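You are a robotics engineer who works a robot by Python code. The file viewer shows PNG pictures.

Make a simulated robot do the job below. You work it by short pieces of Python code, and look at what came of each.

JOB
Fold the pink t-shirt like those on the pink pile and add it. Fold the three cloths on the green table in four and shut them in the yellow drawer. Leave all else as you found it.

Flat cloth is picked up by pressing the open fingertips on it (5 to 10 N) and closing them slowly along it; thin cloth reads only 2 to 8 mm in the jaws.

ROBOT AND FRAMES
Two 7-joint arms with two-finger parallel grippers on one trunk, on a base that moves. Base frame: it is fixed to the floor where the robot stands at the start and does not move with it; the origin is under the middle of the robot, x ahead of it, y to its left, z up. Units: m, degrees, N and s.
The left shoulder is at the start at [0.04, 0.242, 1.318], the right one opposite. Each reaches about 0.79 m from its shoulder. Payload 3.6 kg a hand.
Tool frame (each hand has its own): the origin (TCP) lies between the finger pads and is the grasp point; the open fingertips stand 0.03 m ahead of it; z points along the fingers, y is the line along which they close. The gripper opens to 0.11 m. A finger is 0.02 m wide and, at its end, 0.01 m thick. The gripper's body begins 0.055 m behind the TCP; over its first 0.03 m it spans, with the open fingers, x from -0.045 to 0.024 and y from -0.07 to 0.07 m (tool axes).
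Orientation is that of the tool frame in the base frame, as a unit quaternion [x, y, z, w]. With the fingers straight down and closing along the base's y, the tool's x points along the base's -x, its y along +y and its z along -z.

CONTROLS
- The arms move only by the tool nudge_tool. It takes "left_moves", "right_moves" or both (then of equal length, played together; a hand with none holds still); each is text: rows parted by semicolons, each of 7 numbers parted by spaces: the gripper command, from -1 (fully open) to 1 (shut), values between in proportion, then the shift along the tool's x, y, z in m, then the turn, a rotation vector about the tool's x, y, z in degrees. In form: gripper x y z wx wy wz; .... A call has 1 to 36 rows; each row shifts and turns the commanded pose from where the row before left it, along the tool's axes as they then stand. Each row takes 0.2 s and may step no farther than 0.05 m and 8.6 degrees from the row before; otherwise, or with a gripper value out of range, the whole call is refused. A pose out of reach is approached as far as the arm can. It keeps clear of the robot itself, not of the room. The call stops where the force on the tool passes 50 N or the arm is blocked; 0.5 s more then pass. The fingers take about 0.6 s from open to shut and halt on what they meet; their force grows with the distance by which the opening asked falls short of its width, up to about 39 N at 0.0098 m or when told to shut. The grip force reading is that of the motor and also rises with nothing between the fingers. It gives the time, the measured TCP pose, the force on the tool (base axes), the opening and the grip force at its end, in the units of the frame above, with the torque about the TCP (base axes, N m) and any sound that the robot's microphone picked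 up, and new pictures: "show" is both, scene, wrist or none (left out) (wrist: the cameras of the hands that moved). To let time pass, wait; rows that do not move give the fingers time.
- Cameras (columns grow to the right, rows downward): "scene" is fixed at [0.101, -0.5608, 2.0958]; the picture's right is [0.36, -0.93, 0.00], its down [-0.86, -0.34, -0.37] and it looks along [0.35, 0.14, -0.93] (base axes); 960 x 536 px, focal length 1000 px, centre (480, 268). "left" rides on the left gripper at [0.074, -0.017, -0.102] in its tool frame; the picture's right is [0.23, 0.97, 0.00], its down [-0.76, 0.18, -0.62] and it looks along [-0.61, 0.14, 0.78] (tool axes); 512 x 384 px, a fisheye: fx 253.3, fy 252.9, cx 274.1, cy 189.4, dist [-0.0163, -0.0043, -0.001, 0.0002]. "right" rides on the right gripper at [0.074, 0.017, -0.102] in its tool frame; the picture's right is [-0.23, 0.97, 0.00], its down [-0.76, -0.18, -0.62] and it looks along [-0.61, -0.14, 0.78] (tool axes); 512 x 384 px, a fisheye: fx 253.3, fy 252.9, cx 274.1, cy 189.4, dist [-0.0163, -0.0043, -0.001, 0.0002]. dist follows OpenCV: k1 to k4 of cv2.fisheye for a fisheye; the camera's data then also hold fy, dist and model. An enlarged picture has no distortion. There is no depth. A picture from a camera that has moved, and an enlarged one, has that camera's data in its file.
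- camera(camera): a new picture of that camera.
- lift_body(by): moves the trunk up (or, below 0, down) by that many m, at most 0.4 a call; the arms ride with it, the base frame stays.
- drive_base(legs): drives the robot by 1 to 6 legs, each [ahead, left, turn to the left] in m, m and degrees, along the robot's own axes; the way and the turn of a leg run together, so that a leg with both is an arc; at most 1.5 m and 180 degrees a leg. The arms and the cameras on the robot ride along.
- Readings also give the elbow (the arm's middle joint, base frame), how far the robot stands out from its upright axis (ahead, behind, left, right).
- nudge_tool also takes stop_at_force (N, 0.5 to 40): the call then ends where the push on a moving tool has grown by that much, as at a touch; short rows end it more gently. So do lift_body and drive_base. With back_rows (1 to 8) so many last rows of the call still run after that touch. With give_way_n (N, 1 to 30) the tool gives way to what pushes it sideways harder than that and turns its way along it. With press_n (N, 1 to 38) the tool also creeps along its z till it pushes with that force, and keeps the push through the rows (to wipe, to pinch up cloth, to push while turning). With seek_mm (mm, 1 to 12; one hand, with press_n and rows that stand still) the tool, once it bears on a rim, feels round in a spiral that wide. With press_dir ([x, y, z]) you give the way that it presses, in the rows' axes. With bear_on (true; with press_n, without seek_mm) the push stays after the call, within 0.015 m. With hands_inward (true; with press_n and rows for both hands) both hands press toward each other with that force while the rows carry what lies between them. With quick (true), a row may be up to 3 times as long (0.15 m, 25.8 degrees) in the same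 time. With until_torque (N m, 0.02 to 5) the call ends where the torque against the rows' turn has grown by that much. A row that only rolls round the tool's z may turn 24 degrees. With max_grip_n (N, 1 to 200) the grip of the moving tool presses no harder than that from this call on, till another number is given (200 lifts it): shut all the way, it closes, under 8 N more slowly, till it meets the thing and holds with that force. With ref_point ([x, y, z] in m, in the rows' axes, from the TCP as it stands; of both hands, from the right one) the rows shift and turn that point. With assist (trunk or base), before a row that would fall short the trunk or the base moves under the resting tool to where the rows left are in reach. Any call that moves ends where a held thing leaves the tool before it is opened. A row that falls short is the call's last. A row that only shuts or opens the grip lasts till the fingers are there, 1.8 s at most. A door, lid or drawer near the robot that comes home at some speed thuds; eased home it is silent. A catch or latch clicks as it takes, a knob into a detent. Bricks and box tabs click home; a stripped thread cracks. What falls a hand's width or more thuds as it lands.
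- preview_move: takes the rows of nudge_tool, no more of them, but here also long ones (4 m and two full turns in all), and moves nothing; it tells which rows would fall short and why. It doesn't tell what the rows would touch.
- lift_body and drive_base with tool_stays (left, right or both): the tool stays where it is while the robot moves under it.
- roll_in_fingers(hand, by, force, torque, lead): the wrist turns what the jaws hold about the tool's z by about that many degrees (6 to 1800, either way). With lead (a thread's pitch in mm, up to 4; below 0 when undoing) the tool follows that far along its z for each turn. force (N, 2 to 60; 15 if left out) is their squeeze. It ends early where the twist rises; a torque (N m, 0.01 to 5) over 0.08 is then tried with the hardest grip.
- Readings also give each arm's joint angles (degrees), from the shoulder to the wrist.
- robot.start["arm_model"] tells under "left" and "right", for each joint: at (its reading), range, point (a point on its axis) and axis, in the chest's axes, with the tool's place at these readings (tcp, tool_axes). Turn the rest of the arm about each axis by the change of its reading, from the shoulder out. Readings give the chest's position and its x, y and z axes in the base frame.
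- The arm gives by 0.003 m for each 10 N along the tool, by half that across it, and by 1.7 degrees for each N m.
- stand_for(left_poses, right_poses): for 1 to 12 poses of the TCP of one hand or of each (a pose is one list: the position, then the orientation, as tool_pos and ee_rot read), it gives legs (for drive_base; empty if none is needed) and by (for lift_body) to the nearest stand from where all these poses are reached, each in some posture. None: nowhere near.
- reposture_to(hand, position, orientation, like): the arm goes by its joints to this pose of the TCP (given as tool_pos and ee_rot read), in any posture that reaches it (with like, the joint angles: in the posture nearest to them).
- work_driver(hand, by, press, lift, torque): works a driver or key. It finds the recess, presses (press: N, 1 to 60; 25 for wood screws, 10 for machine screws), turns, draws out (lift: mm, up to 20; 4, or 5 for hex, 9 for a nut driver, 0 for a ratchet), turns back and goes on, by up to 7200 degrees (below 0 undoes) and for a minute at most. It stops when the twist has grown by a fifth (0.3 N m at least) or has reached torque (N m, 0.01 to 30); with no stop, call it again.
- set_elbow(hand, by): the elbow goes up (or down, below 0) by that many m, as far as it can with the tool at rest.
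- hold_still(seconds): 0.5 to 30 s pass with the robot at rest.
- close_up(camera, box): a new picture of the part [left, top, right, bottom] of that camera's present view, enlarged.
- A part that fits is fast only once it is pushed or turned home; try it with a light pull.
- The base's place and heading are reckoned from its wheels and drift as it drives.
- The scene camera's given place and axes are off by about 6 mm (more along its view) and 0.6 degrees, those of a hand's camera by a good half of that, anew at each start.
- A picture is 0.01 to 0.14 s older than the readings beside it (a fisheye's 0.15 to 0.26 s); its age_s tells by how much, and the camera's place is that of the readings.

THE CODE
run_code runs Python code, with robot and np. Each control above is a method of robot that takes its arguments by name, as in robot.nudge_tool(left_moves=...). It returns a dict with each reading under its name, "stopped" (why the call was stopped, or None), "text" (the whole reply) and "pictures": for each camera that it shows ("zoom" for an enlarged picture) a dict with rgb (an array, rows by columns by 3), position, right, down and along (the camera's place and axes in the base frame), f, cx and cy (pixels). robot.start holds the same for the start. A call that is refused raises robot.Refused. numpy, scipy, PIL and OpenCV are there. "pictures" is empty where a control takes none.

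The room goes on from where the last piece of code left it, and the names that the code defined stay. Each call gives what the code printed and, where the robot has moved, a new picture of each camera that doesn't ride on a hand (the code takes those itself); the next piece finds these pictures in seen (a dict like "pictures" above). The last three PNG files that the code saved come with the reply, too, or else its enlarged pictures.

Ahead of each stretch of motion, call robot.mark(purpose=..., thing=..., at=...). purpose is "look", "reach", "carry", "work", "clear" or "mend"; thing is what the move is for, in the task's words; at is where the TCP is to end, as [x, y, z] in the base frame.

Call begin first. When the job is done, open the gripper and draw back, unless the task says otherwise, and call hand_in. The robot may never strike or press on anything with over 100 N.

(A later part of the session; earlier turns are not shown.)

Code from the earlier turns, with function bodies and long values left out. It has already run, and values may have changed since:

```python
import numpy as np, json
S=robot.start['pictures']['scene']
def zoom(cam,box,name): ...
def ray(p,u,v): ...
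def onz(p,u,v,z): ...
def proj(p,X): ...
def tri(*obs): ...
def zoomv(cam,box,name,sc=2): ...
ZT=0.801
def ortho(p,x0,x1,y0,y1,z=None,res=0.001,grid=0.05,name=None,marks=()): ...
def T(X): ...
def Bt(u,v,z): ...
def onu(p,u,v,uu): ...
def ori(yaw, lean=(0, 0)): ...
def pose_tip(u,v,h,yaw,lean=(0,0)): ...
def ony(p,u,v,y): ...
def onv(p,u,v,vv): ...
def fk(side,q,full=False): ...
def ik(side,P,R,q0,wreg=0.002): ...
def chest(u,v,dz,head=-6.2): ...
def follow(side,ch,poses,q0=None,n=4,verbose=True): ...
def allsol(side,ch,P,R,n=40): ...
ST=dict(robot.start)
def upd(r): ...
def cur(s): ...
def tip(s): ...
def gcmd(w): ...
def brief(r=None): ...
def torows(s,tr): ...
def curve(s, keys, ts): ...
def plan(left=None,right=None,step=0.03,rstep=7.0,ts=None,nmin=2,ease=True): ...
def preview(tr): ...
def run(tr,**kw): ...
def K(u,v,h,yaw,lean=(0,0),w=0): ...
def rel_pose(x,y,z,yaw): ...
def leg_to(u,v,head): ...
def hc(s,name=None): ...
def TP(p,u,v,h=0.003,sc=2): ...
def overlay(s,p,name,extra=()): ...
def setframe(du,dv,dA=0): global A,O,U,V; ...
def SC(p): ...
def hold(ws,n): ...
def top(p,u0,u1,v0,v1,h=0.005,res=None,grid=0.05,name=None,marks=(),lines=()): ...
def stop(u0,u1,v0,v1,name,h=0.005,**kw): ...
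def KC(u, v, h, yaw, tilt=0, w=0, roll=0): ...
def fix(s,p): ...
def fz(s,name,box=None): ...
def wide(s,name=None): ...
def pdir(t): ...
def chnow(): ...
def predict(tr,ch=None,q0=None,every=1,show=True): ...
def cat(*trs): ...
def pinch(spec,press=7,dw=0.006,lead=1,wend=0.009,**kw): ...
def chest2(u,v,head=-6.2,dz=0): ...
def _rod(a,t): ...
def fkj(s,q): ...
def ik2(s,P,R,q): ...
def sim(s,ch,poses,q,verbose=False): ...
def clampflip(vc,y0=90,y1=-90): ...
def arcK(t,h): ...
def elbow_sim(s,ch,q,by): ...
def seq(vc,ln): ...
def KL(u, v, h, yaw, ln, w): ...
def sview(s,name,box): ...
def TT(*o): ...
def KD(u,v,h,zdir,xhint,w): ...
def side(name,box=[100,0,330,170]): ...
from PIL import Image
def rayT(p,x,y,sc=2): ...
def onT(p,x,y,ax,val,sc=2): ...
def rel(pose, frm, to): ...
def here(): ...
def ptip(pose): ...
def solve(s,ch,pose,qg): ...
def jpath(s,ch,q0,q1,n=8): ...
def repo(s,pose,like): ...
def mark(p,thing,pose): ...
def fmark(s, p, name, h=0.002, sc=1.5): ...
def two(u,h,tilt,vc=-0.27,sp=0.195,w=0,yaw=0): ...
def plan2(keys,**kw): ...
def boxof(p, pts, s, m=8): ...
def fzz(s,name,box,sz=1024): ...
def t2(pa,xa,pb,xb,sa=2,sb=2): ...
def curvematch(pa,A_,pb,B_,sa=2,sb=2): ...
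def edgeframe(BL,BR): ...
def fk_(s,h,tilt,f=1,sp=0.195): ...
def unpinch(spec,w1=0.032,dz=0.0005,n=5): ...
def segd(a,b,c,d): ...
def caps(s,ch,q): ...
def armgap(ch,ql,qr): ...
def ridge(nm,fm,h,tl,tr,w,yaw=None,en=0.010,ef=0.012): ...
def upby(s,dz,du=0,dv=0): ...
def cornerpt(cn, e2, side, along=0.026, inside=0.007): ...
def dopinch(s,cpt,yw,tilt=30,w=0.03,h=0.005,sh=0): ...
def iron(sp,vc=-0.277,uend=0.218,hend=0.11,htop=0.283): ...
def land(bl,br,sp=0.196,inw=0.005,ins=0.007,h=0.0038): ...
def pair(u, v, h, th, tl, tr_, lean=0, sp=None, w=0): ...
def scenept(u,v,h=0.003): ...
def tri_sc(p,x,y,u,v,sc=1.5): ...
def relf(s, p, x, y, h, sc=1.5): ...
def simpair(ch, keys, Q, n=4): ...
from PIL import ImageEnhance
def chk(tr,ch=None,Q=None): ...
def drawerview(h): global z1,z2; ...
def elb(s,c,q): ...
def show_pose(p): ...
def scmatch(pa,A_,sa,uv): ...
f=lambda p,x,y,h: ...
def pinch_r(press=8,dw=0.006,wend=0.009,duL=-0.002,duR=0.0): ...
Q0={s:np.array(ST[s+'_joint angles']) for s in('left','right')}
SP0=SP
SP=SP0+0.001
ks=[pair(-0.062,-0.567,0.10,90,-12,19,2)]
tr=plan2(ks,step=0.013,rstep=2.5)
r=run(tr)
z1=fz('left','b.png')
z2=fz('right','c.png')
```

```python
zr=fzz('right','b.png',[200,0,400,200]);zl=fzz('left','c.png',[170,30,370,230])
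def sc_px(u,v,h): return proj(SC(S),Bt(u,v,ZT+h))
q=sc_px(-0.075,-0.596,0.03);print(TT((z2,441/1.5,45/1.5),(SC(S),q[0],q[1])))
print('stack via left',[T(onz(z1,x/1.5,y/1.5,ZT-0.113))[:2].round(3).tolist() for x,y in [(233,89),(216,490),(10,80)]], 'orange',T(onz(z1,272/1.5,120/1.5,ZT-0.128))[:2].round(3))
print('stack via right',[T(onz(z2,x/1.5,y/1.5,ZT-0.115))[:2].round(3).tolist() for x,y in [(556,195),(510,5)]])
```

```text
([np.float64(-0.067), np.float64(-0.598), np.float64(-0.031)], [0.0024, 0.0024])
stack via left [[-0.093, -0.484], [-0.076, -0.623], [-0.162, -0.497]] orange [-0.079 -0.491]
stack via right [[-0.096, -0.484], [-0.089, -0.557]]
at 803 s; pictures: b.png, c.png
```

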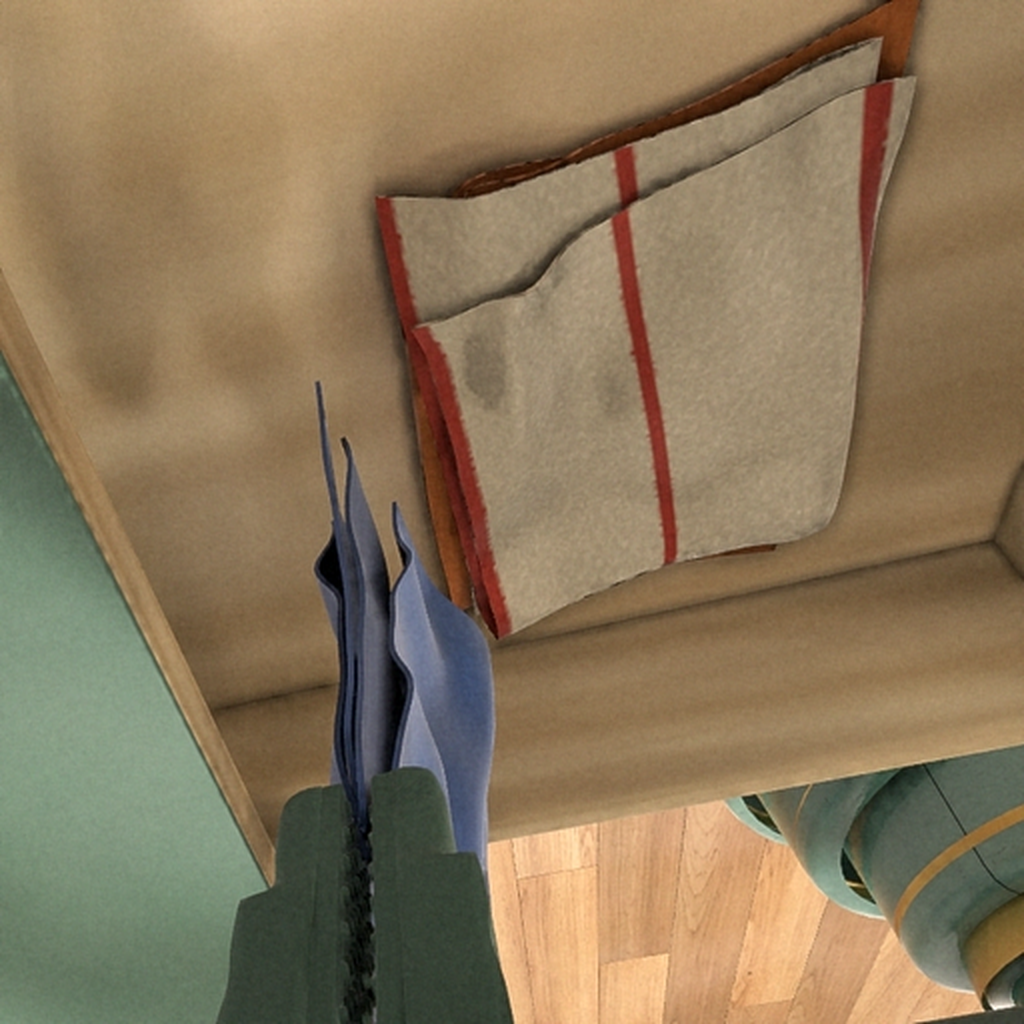

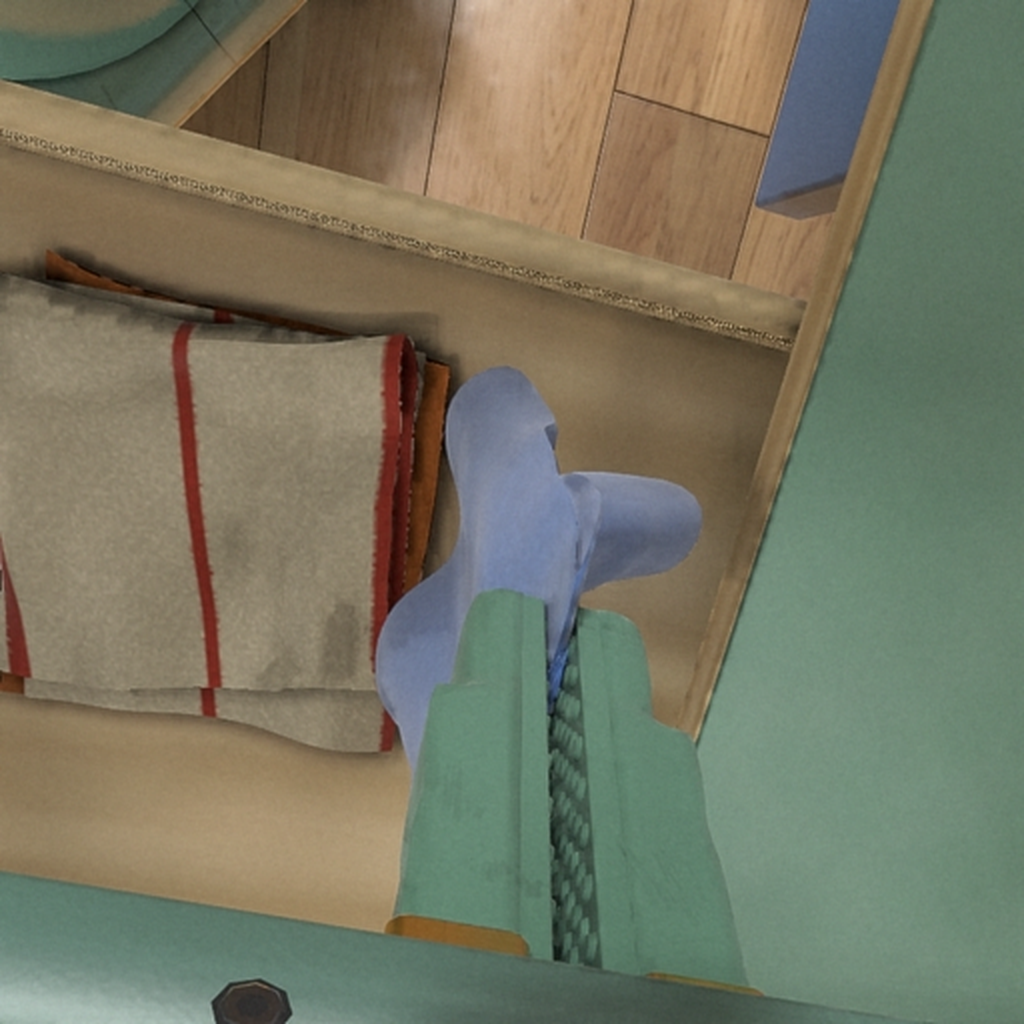

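```python
SP=SP0+0.0005;vl=-0.571
lay=[pair(u,vl,h,90,a,b,le) for u,h,le,a,b in [(-0.059,0.06,4,-15,22),(-0.063,0.03,7,-15,22),(-0.081,0.012,8,-15,22),(-0.112,-0.006,9,-14,22),(-0.155,-0.040,9,-10,20)]]
tr=plan2(lay,step=0.011,rstep=3);Q=chk(tr)
print(simpair(chnow(),[pair(-0.205,vl,-0.088,90,-3,18,8),pair(-0.232,vl,-0.094,90,0,18,-7)],Q))
mark('carry','blue cloth',pair(-0.205,vl,-0.09,90,-3,18,8)[0])
r=run(tr);brief(r)
zr=fzz('right','b.png',[140,0,380,240]);zl=fzz('left','c.png',[170,10,410,250]);p=stop(-0.2,0.05,-0.7,-0.45,'a.png',h=-0.1)
```

```text
{'err': 0, 'mar': 7, 'gap': (np.float64(0.025), 'wrist', 'wrist'), 'elb': -0.682, 'step': 3} {'left': [91.0, -16.0, -124.0, 77.0, 115.0, -84.0, 70.0], 'right': [31.0, 23.0, -30.0, 95.0, 94.0, -120.0, -56.0]} rows 19
({'left': array([  80.65242793,  -11.38434817, -122.36108502,   80.84124481,   97.69903193,  -63.98514728,   65.83647307]), 'right': array([  28.28261502,   26.52113966,  -35.5002135 ,   92.07342571,   95.80536919, -128.17373401,  -48.23156868])}, {'err': 0.0, 'mar': 3.0, 'gap': 0.048, 'elb': -0.638})
left tip [-0.154 -0.518 -0.04 ] w 0.0031 gf 39.0 F [0.3, -1.7, -0.4] q [86.9, -12.7, -118.3, 77.6, 110.9, -90.9, 72.3] elb [-0.03  -0.354  1.109]
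right tip [-0.156 -0.624 -0.04 ] w 0.0031 gf 38.7 F [0.9, 2.1, 0.5] q [31.7, 24.0, -31.2, 95.8, 93.8, -119.0, -55.9] elb [-0.47  -0.641  0.925]
t 807.4 base [0.0298, -0.2228, -46.5] chest [0.0696, -0.2606, 1.1857]
at 807 s; pictures: scene, b.png, c.png, a.png
```

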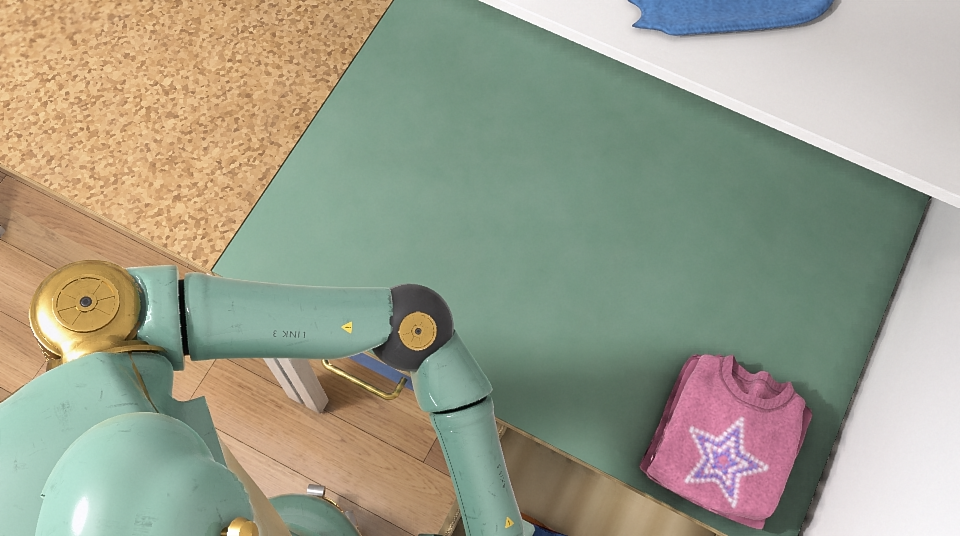

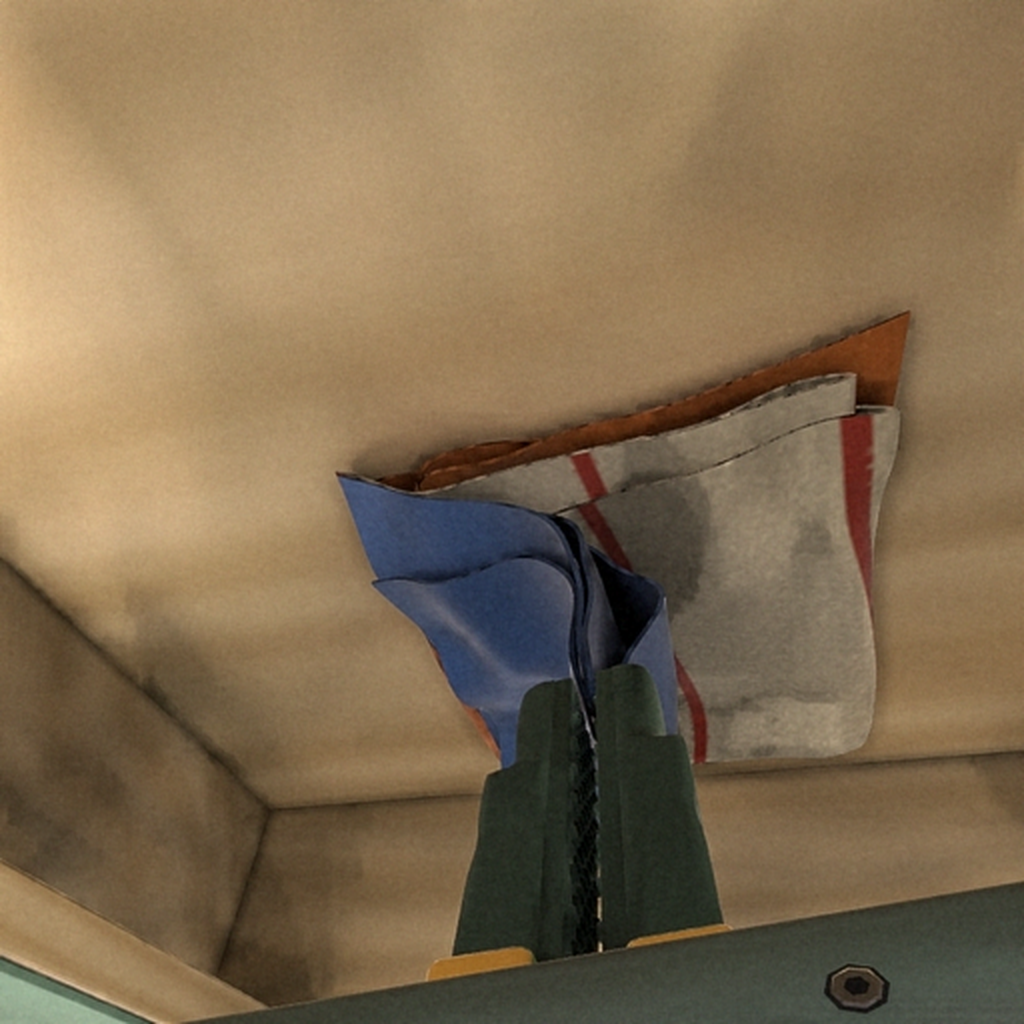

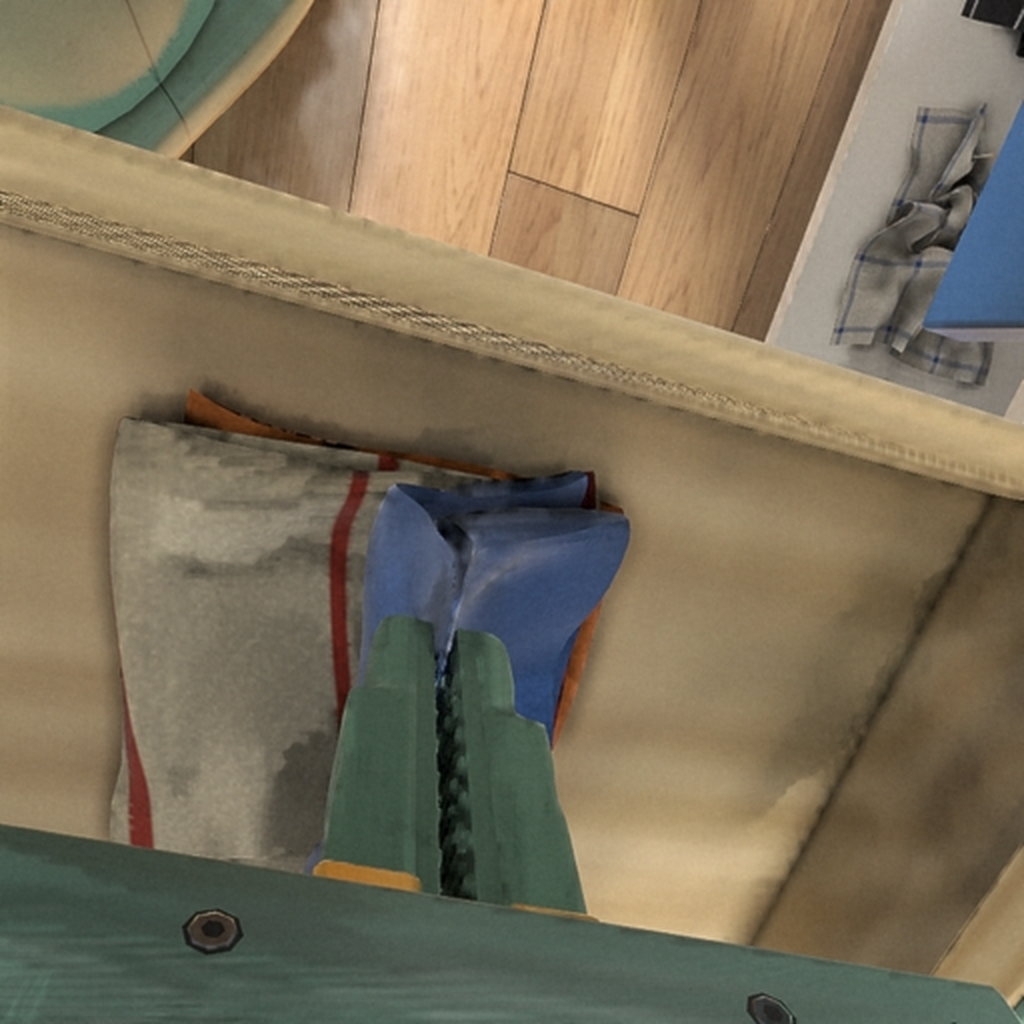

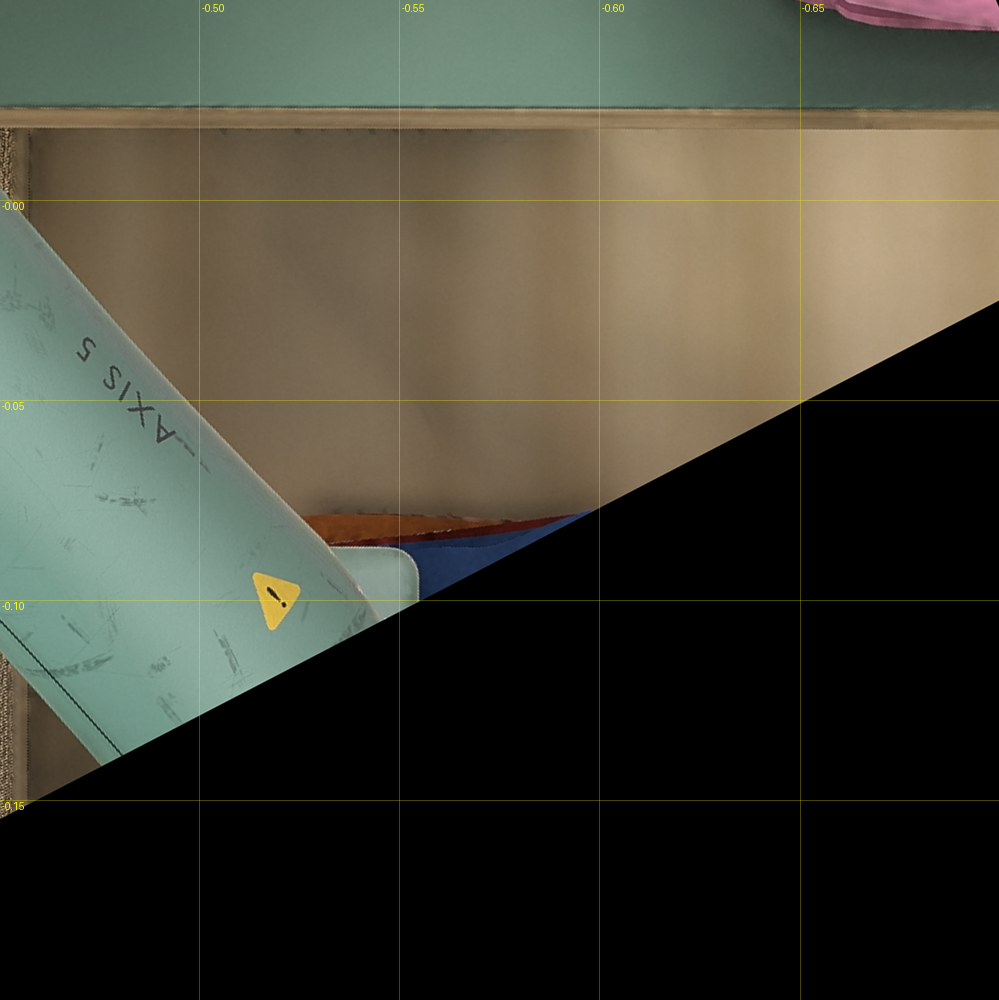

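```python
lay=[pair(-0.184,vl,-0.068,90,-6,19,9),pair(-0.204,vl,-0.089,90,-3,18,8)]
tr=plan2(lay,step=0.010,rstep=3);Q=chk(tr)
r=run(tr);brief(r)
zr=fzz('right','b.png',[130,0,370,240]);zl=fzz('left','c.png',[180,10,420,250])
```

```text
{'err': 0, 'mar': 7, 'gap': (np.float64(0.035), 'wrist', 'wrist'), 'elb': -0.64, 'step': 2} {'left': [80.0, -16.0, -122.0, 78.0, 97.0, -82.0, 77.0], 'right': [22.0, 27.0, -28.0, 98.0, 86.0, -112.0, -64.0]} rows 8
left tip [-0.205 -0.518 -0.089] w 0.0031 gf 38.8 F [0.5, -2.4, -0.7] q [74.6, -13.5, -115.7, 77.6, 93.6, -89.8, 77.9] elb [-0.051 -0.342  1.051]
right tip [-0.204 -0.624 -0.089] w 0.0031 gf 39.2 F [0.7, 2.4, 0.8] q [21.9, 26.0, -27.9, 97.3, 85.8, -113.2, -64.2] elb [-0.512 -0.62   0.911]
t 809.4 base [0.0298, -0.2228, -46.5] chest [0.0693, -0.2606, 1.186]
at 809 s; pictures: scene, b.png, c.png
```

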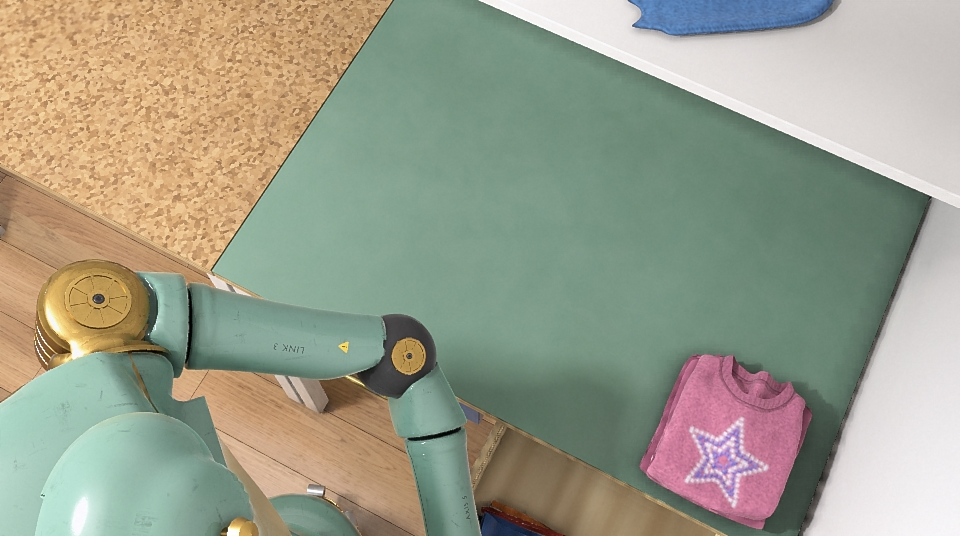

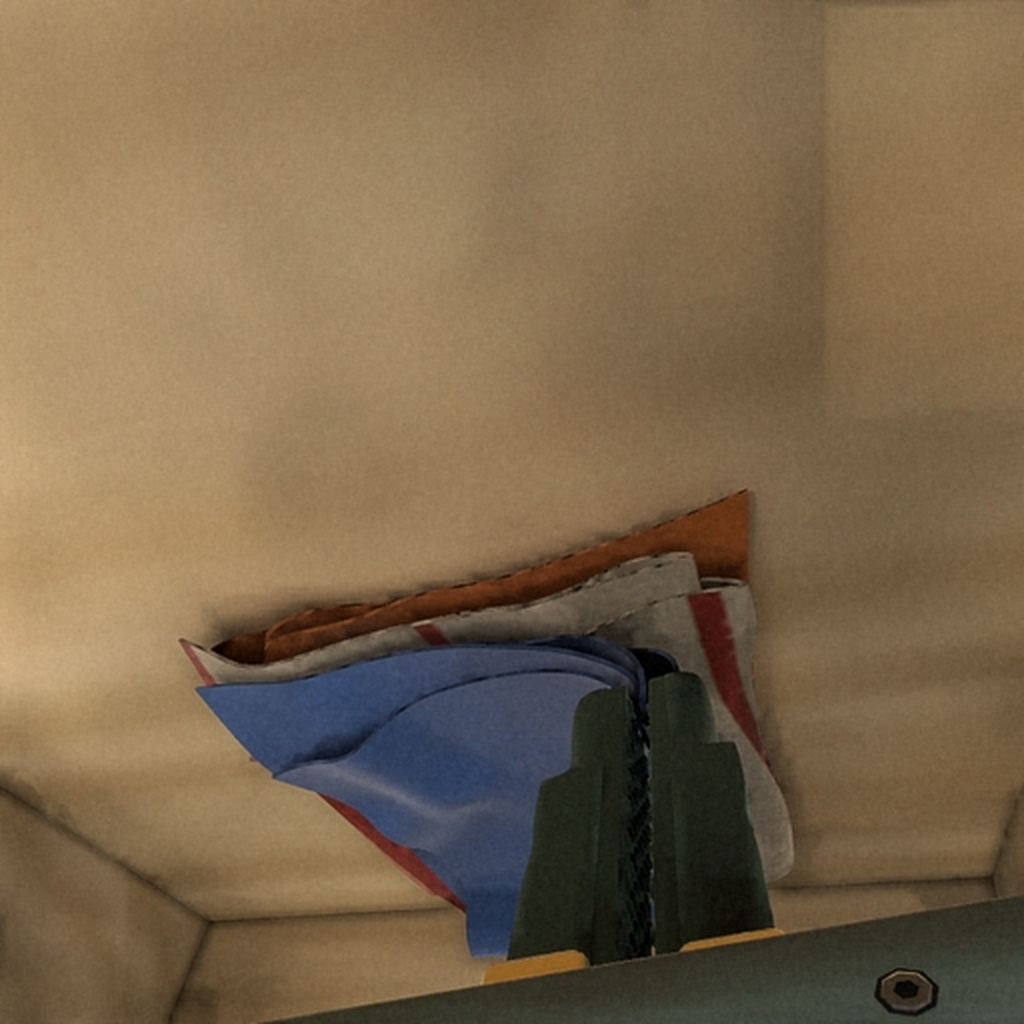

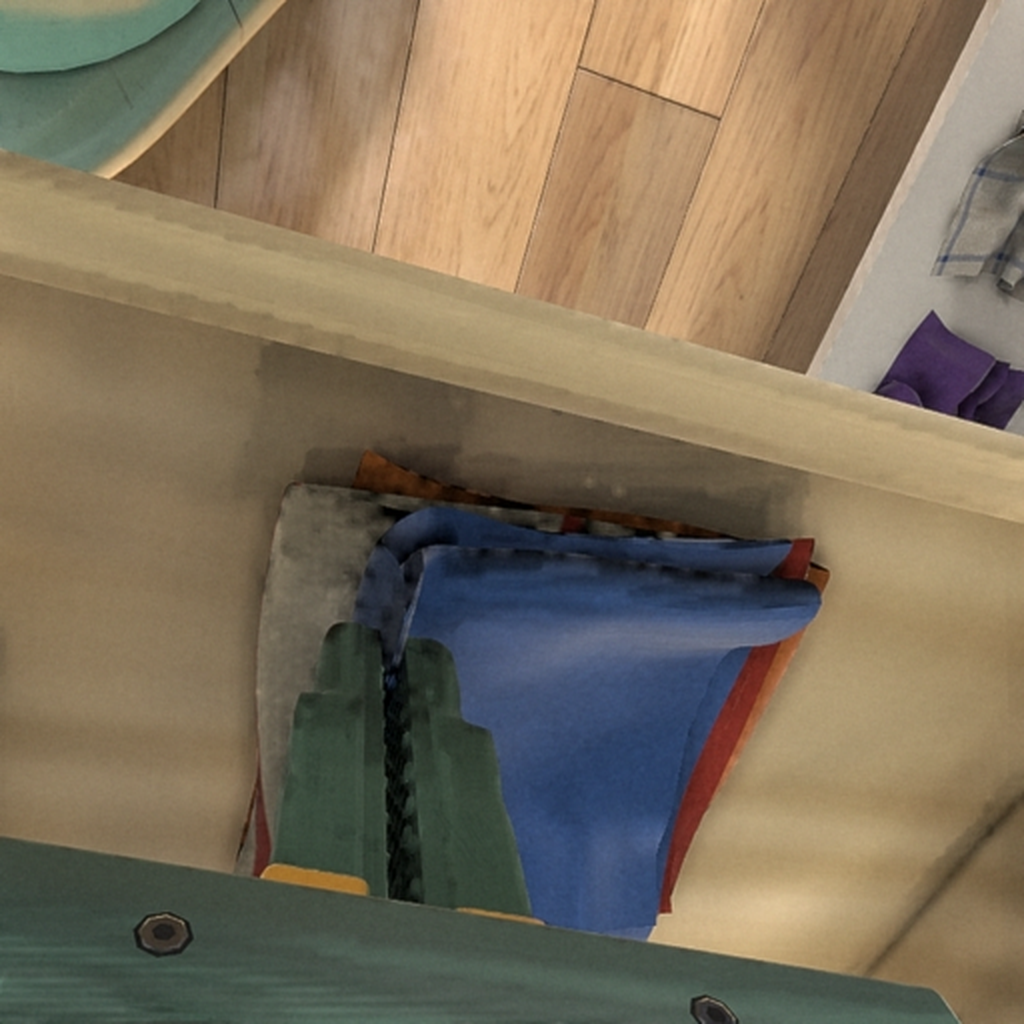

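```python
SP=SP0-0.002
k1=pair(-0.207,vl,-0.095,90,-1,18,6)
tr=plan2([k1],step=0.004,rstep=3)
k2=pair(-0.210,vl,-0.096,90,-1,18,5,w=0.016)
for i,s in enumerate(('left','right')): tr[s]+= [(k1[i][0],k1[i][1],0.008),k2[i],k2[i]]
mark('clear','blue cloth',pair(-0.17,vl,0.01,90,0,15,0)[0])
Q=chk(tr)
r=run(tr)
ks=[pair(-0.221,vl,-0.097,90,0,18,-1,w=0.016),pair(-0.232,vl,-0.097,90,0,18,-7,w=0.016)]
tr=plan2(ks,step=0.006,rstep=3);Q=chk(tr)
r=run(tr);brief(r)
zr=fzz('right','b.png',[130,0,370,240]);zl=fzz('left','c.png',[180,10,420,250])
```

```text
{'err': 0, 'mar': 10, 'gap': (np.float64(0.048), 'wrist', 'wrist'), 'elb': -0.621, 'step': 2} {'left': [73.0, -12.0, -115.0, 79.0, 90.0, -86.0, 76.0], 'right': [23.0, 26.0, -29.0, 96.0, 86.0, -115.0, -62.0]} rows 6
{'err': 0, 'mar': 12, 'gap': (np.float64(0.052), 'wrist', 'wrist'), 'elb': -0.638, 'step': 3} {'left': [70.0, -7.0, -110.0, 80.0, 91.0, -78.0, 66.0], 'right': [28.0, 27.0, -36.0, 92.0, 95.0, -127.0, -49.0]} rows 6
left tip [-0.232 -0.519 -0.097] w 0.0162 gf 0.1 F [0.6, 0.1, -0.4] q [70.2, -6.7, -109.9, 80.1, 90.9, -78.2, 66.6] elb [-0.029 -0.316  1.029]
right tip [-0.232 -0.622 -0.097] w 0.0162 gf 0.1 F [0.3, 0.0, 0.2] q [28.3, 26.9, -36.4, 92.0, 95.1, -126.6, -48.8] elb [-0.492 -0.638  0.922]
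t 813.1 base [0.0298, -0.2228, -46.5] chest [0.0693, -0.2605, 1.186]
at 813 s; pictures: scene, b.png, c.png
```

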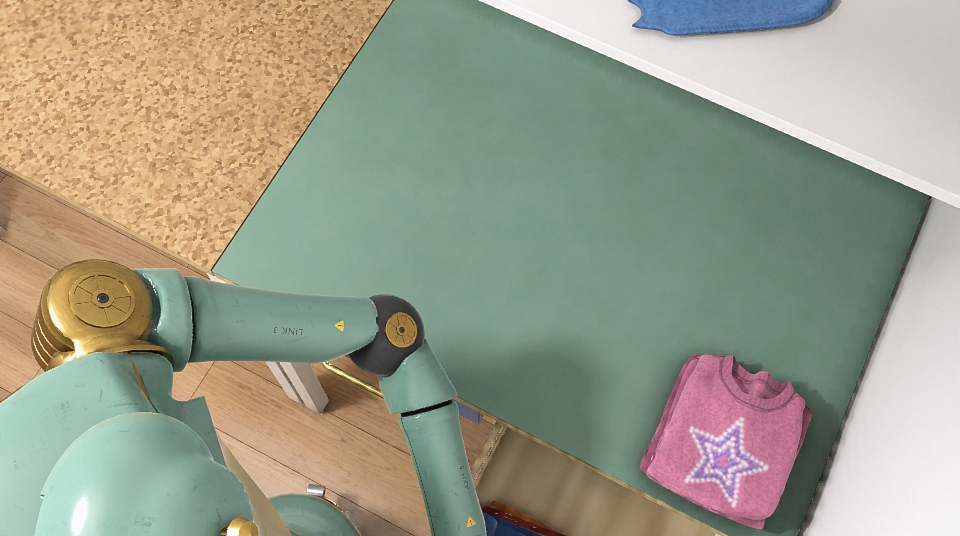

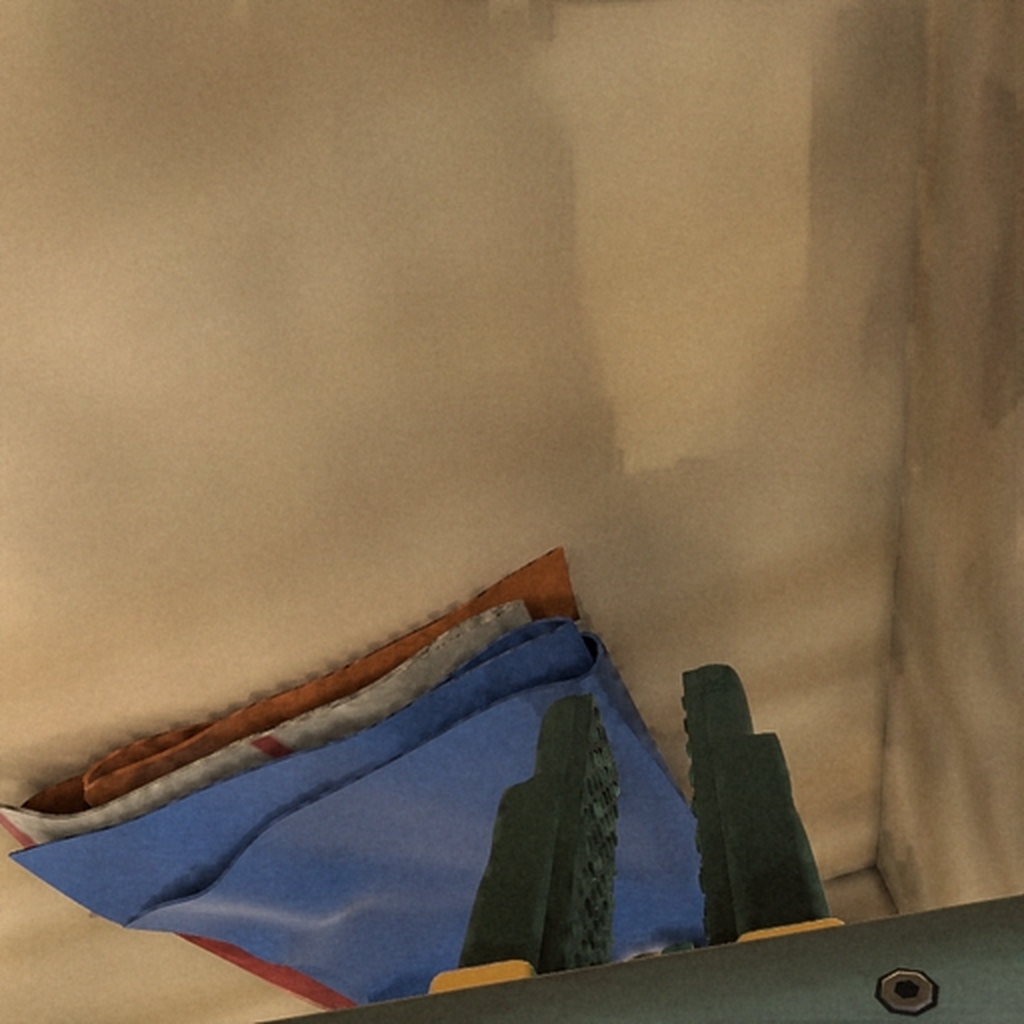

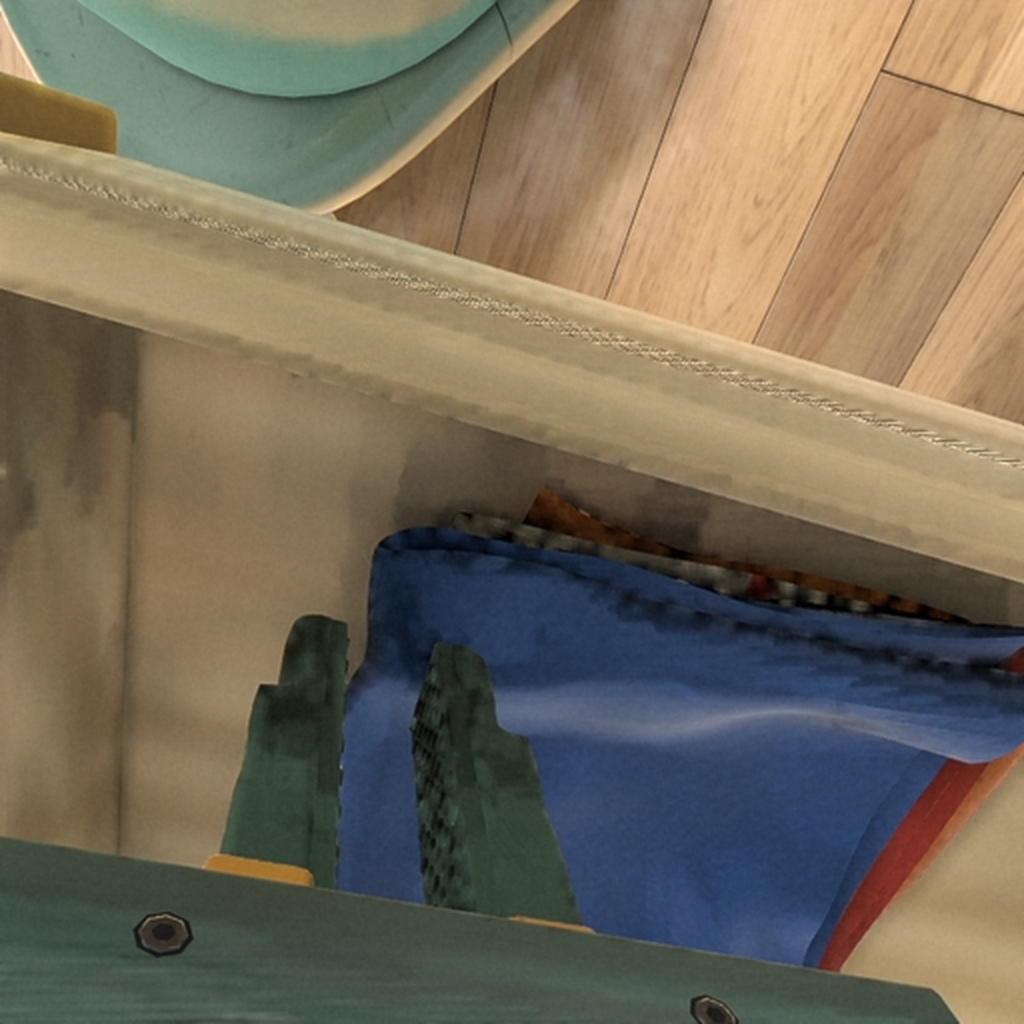

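```python
ks=[pair(-0.228,vl,-0.07,90,0,17,-6,sp=0.105,w=0.02),pair(-0.205,vl,0.015,90,0,13,-4,sp=0.12,w=0.03)]
tr=plan2(ks,ts=[0,.27,1],step=0.02);Q=chk(tr)
mark('clear','blue cloth',ks[-1][0])
r=run(tr);brief(r)
z1=fzz('left','b.png',[195,45,395,225]);z2=fzz('right','c.png',[145,30,345,210])
I1=top(z1,-0.27,-0.05,-0.68,-0.46,h=-0.105,grid=0.02,res=0.0003);I2=top(z2,-0.27,-0.05,-0.68,-0.46,h=-0.105,grid=0.02,res=0.0003)
I=Image.new('RGB',(I1.width*2,I1.height));I.paste(I1,(0,0));I.paste(I2,(I1.width,0));ImageEnhance.Brightness(I).enhance(1.3).save('a.png')
```

```text
{'err': 0, 'mar': 17, 'gap': (np.float64(0.052), 'wrist', 'wrist'), 'elb': -0.694, 'step': 4} {'left': [86.0, -2.0, -105.0, 97.0, 103.0, -88.0, 78.0], 'right': [43.0, 34.0, -44.0, 106.0, 114.0, -137.0, -26.0]} rows 7
left tip [-0.204 -0.512  0.015] w 0.0291 gf 0.0 F [0.3, 0.2, -0.4] q [85.7, -1.7, -105.2, 97.0, 104.0, -88.1, 76.8] elb [ 0.015 -0.319  1.106]
right tip [-0.205 -0.63   0.015] w 0.0297 gf 0.1 F [0.5, -0.1, 0.1] q [42.4, 33.5, -43.7, 106.5, 114.5, -137.8, -25.5] elb [-0.474 -0.694  0.969]
t 815.0 base [0.0297, -0.2228, -46.5] chest [0.0694, -0.2607, 1.1855]
at 815 s; pictures: scene, b.png, c.png, a.png
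```

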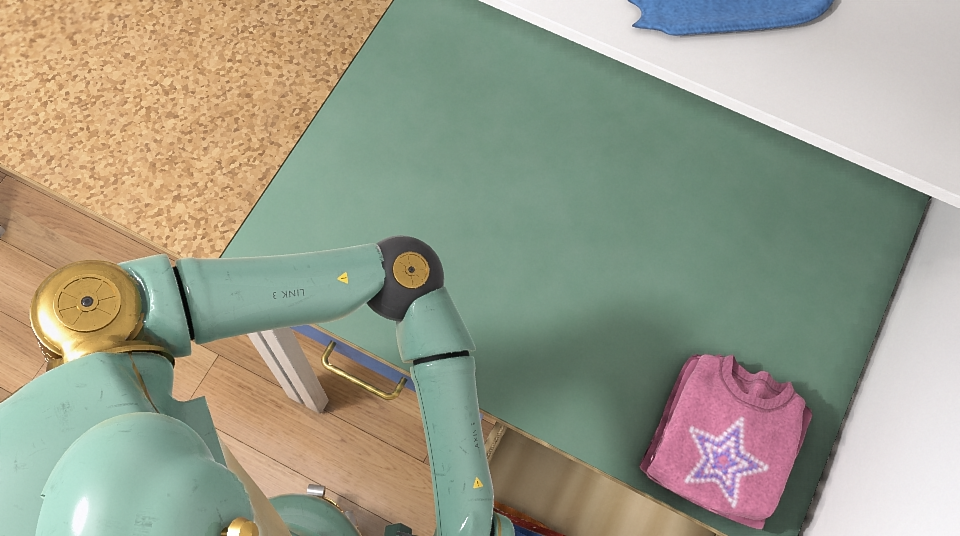

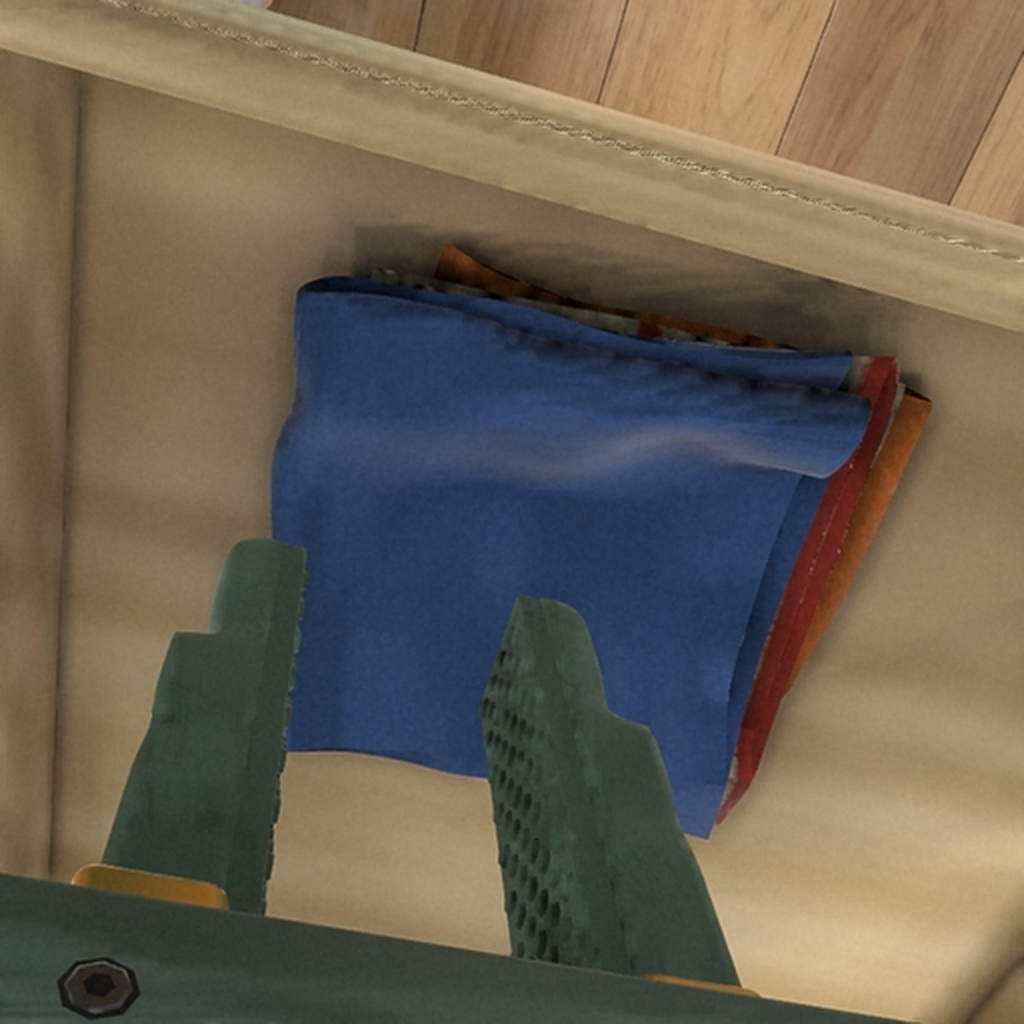

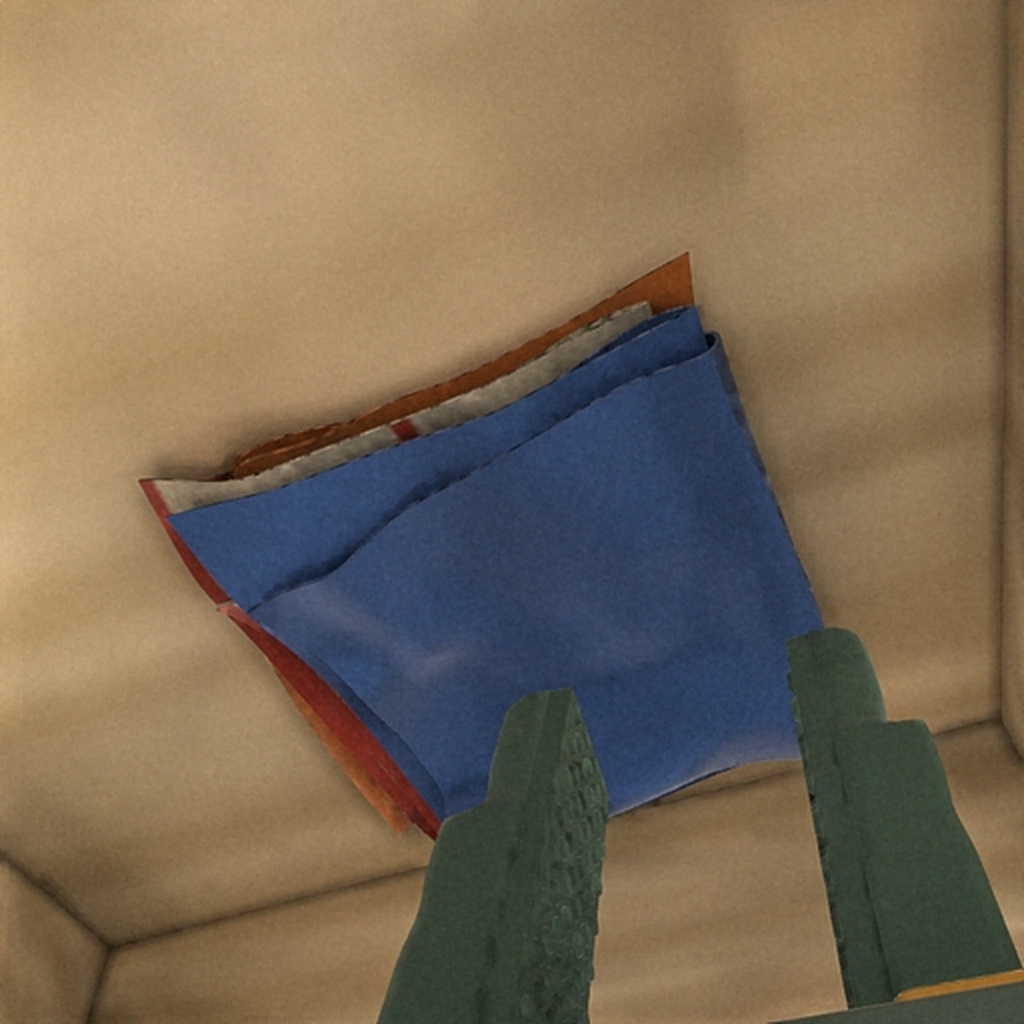

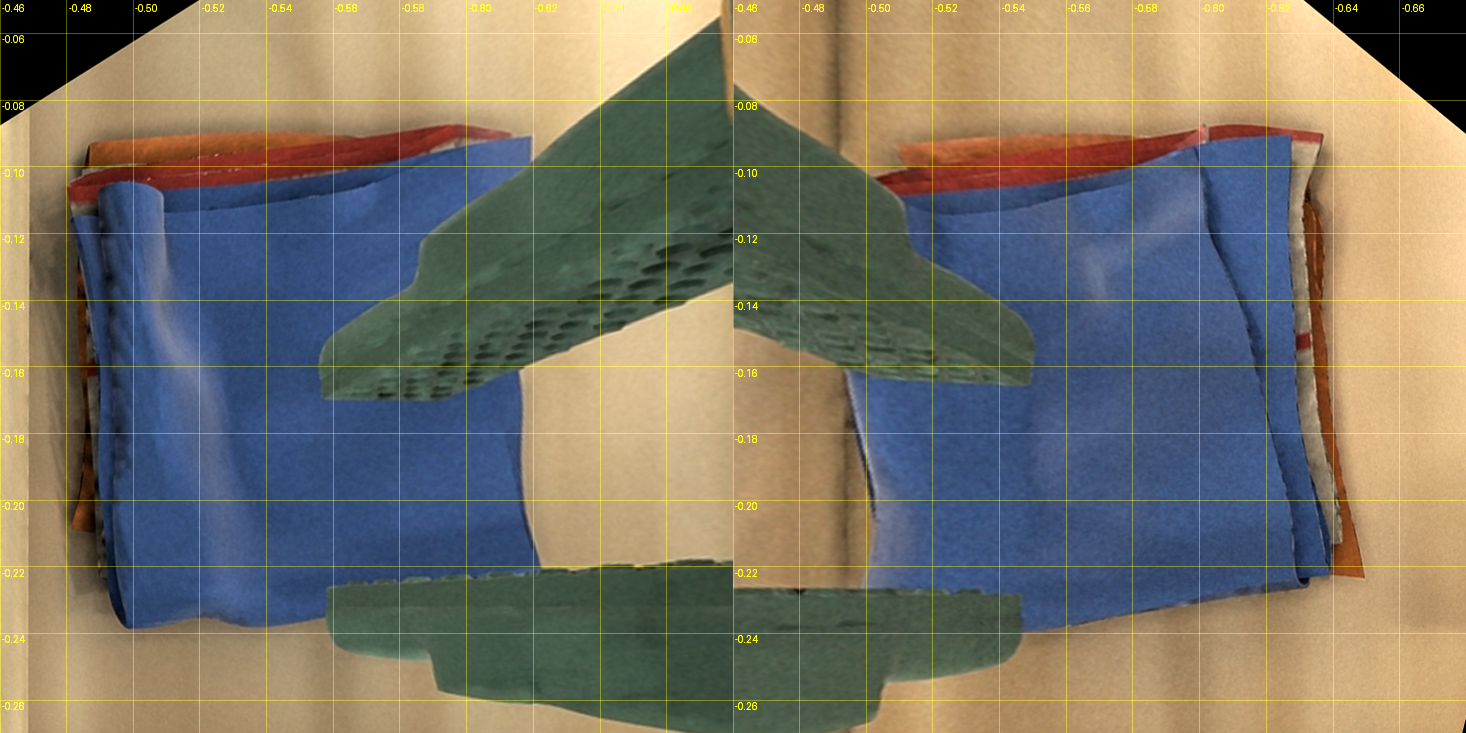

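```python
ch=chnow();Q0={s:np.array(ST[s+'_joint angles']) for s in('left','right')}
for le in (-47,-40,-55):
    q=Q0['right'].copy();print('lean',le)
    for u,h,l in [(-0.30,0.03,le*0.4),(-0.39,-0.01,le*0.8),(-0.39,-0.075,le),(-0.351,-0.111,le),(-0.25,-0.111,le),(-0.15,-0.111,le),(-0.013,-0.111,le)]:
        q,i=sim('right',ch,[K(u,-0.619,h,90,(l,0),0.036)],q);print(u,h,q.round(0),i['margin'],i['err'],'elb',elb('right',ch,q)[0].round(3),'wr',elb('right',ch,q)[1].round(3))
```

```text
lean -47
-0.3 0.03 [   0.   25.   -3.  136.   89. -136.  -52.] 8 0.028 elb [-0.595 -0.56   0.899] wr [-0.352 -0.647  1.029]
-0.39 -0.01 [ -33.    3.   31.  139.   84.  -97. -118.] 3 0.0 elb [-0.667 -0.369  0.935] wr [-0.524 -0.619  0.965]
-0.39 -0.075 [ -31.   -4.   34.  121.   89.  -86. -145.] 11 0.0 elb [-0.637 -0.347  0.926] wr [-0.551 -0.619  0.876]
-0.351 -0.111 [ -24.   -7.   30.  114.   82.  -84. -148.] 16 0.0 elb [-0.6   -0.352  0.908] wr [-0.512 -0.619  0.84 ]
-0.25 -0.111 [ -14.  -13.   22.  112.   65.  -82. -142.] 10 0.0 elb [-0.533 -0.361  0.889] wr [-0.411 -0.619  0.84 ]
-0.15 -0.111 [  -2.  -19.   16.  103.   51.  -78. -139.] 4 0.0 elb [-0.463 -0.377  0.885] wr [-0.311 -0.619  0.84 ]
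-0.013 -0.111 [  16.  -20.    8.   80.   35.  -63. -132.] 3 0.0 elb [-0.385 -0.429  0.895] wr [-0.174 -0.619  0.84 ]
lean -40
-0.3 0.03 [   3.   26.   -6.  135.   94. -143.  -45.] 9 0.028 elb [-0.585 -0.57   0.899] wr [-0.339 -0.646  1.033]
-0.39 -0.01 [ -30.    2.   30.  141.   81. -107. -110.] 3 0.003 elb [-0.651 -0.374  0.923] wr [-0.507 -0.619  0.978]
-0.39 -0.075 [ -29.   -6.   33.  125.   81.  -93. -136.] 8 0.0 elb [-0.621 -0.345  0.92 ] wr [-0.531 -0.619  0.895]
-0.351 -0.111 [ -22.  -10.   30.  118.   73.  -89. -141.] 13 0.0 elb [-0.583 -0.348  0.904] wr [-0.492 -0.619  0.859]
-0.25 -0.111 [ -12.  -16.   21.  114.   57.  -88. -135.] 7 0.0 elb [-0.514 -0.359  0.889] wr [-0.391 -0.619  0.859]
-0.15 -0.111 [   0.  -21.   15.  104.   42.  -84. -131.] 2 0.0 elb [-0.447 -0.377  0.888] wr [-0.291 -0.619  0.859]
-0.013 -0.111 [  18.  -21.    6.   79.   28.  -70. -122.] 2 0.0 elb [-0.374 -0.435  0.899] wr [-0.154 -0.619  0.859]
lean -55
-0.3 0.03 [  -3.   25.   -0.  137.   85. -128.  -60.] 7 0.027 elb [-0.61  -0.55   0.901] wr [-0.366 -0.648  1.024]
-0.39 -0.01 [ -37.    4.   32.  136.   89.  -87. -127.] 4 0.0 elb [-0.683 -0.366  0.948] wr [-0.543 -0.619  0.949]
-0.39 -0.075 [ -33.   -1.   33.  115.  100.  -80. -155.] 15 0.0 elb [-0.653 -0.353  0.932] wr [-0.57  -0.619  0.852]
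-0.351 -0.111 [ -26.   -4.   29.  109.   93.  -78. -158.] 14 0.0 elb [-0.618 -0.36   0.912] wr [-0.531 -0.619  0.816]
-0.25 -0.111 [ -16.  -10.   22.  107.   77.  -75. -151.] 13 0.0 elb [-0.554 -0.368  0.89 ] wr [-0.43  -0.619  0.816]
-0.15 -0.111 [  -4.  -16.   16.   99.   62.  -71. -148.] 7 0.0 elb [-0.483 -0.382  0.882] wr [-0.33  -0.619  0.816]
-0.013 -0.111 [  14.  -21.   12.   78.   46.  -58. -146.] 2 0.0 elb [-0.391 -0.423  0.893] wr [-0.193 -0.619  0.816]
at 815 s; pictures: none, as the robot has not moved
```

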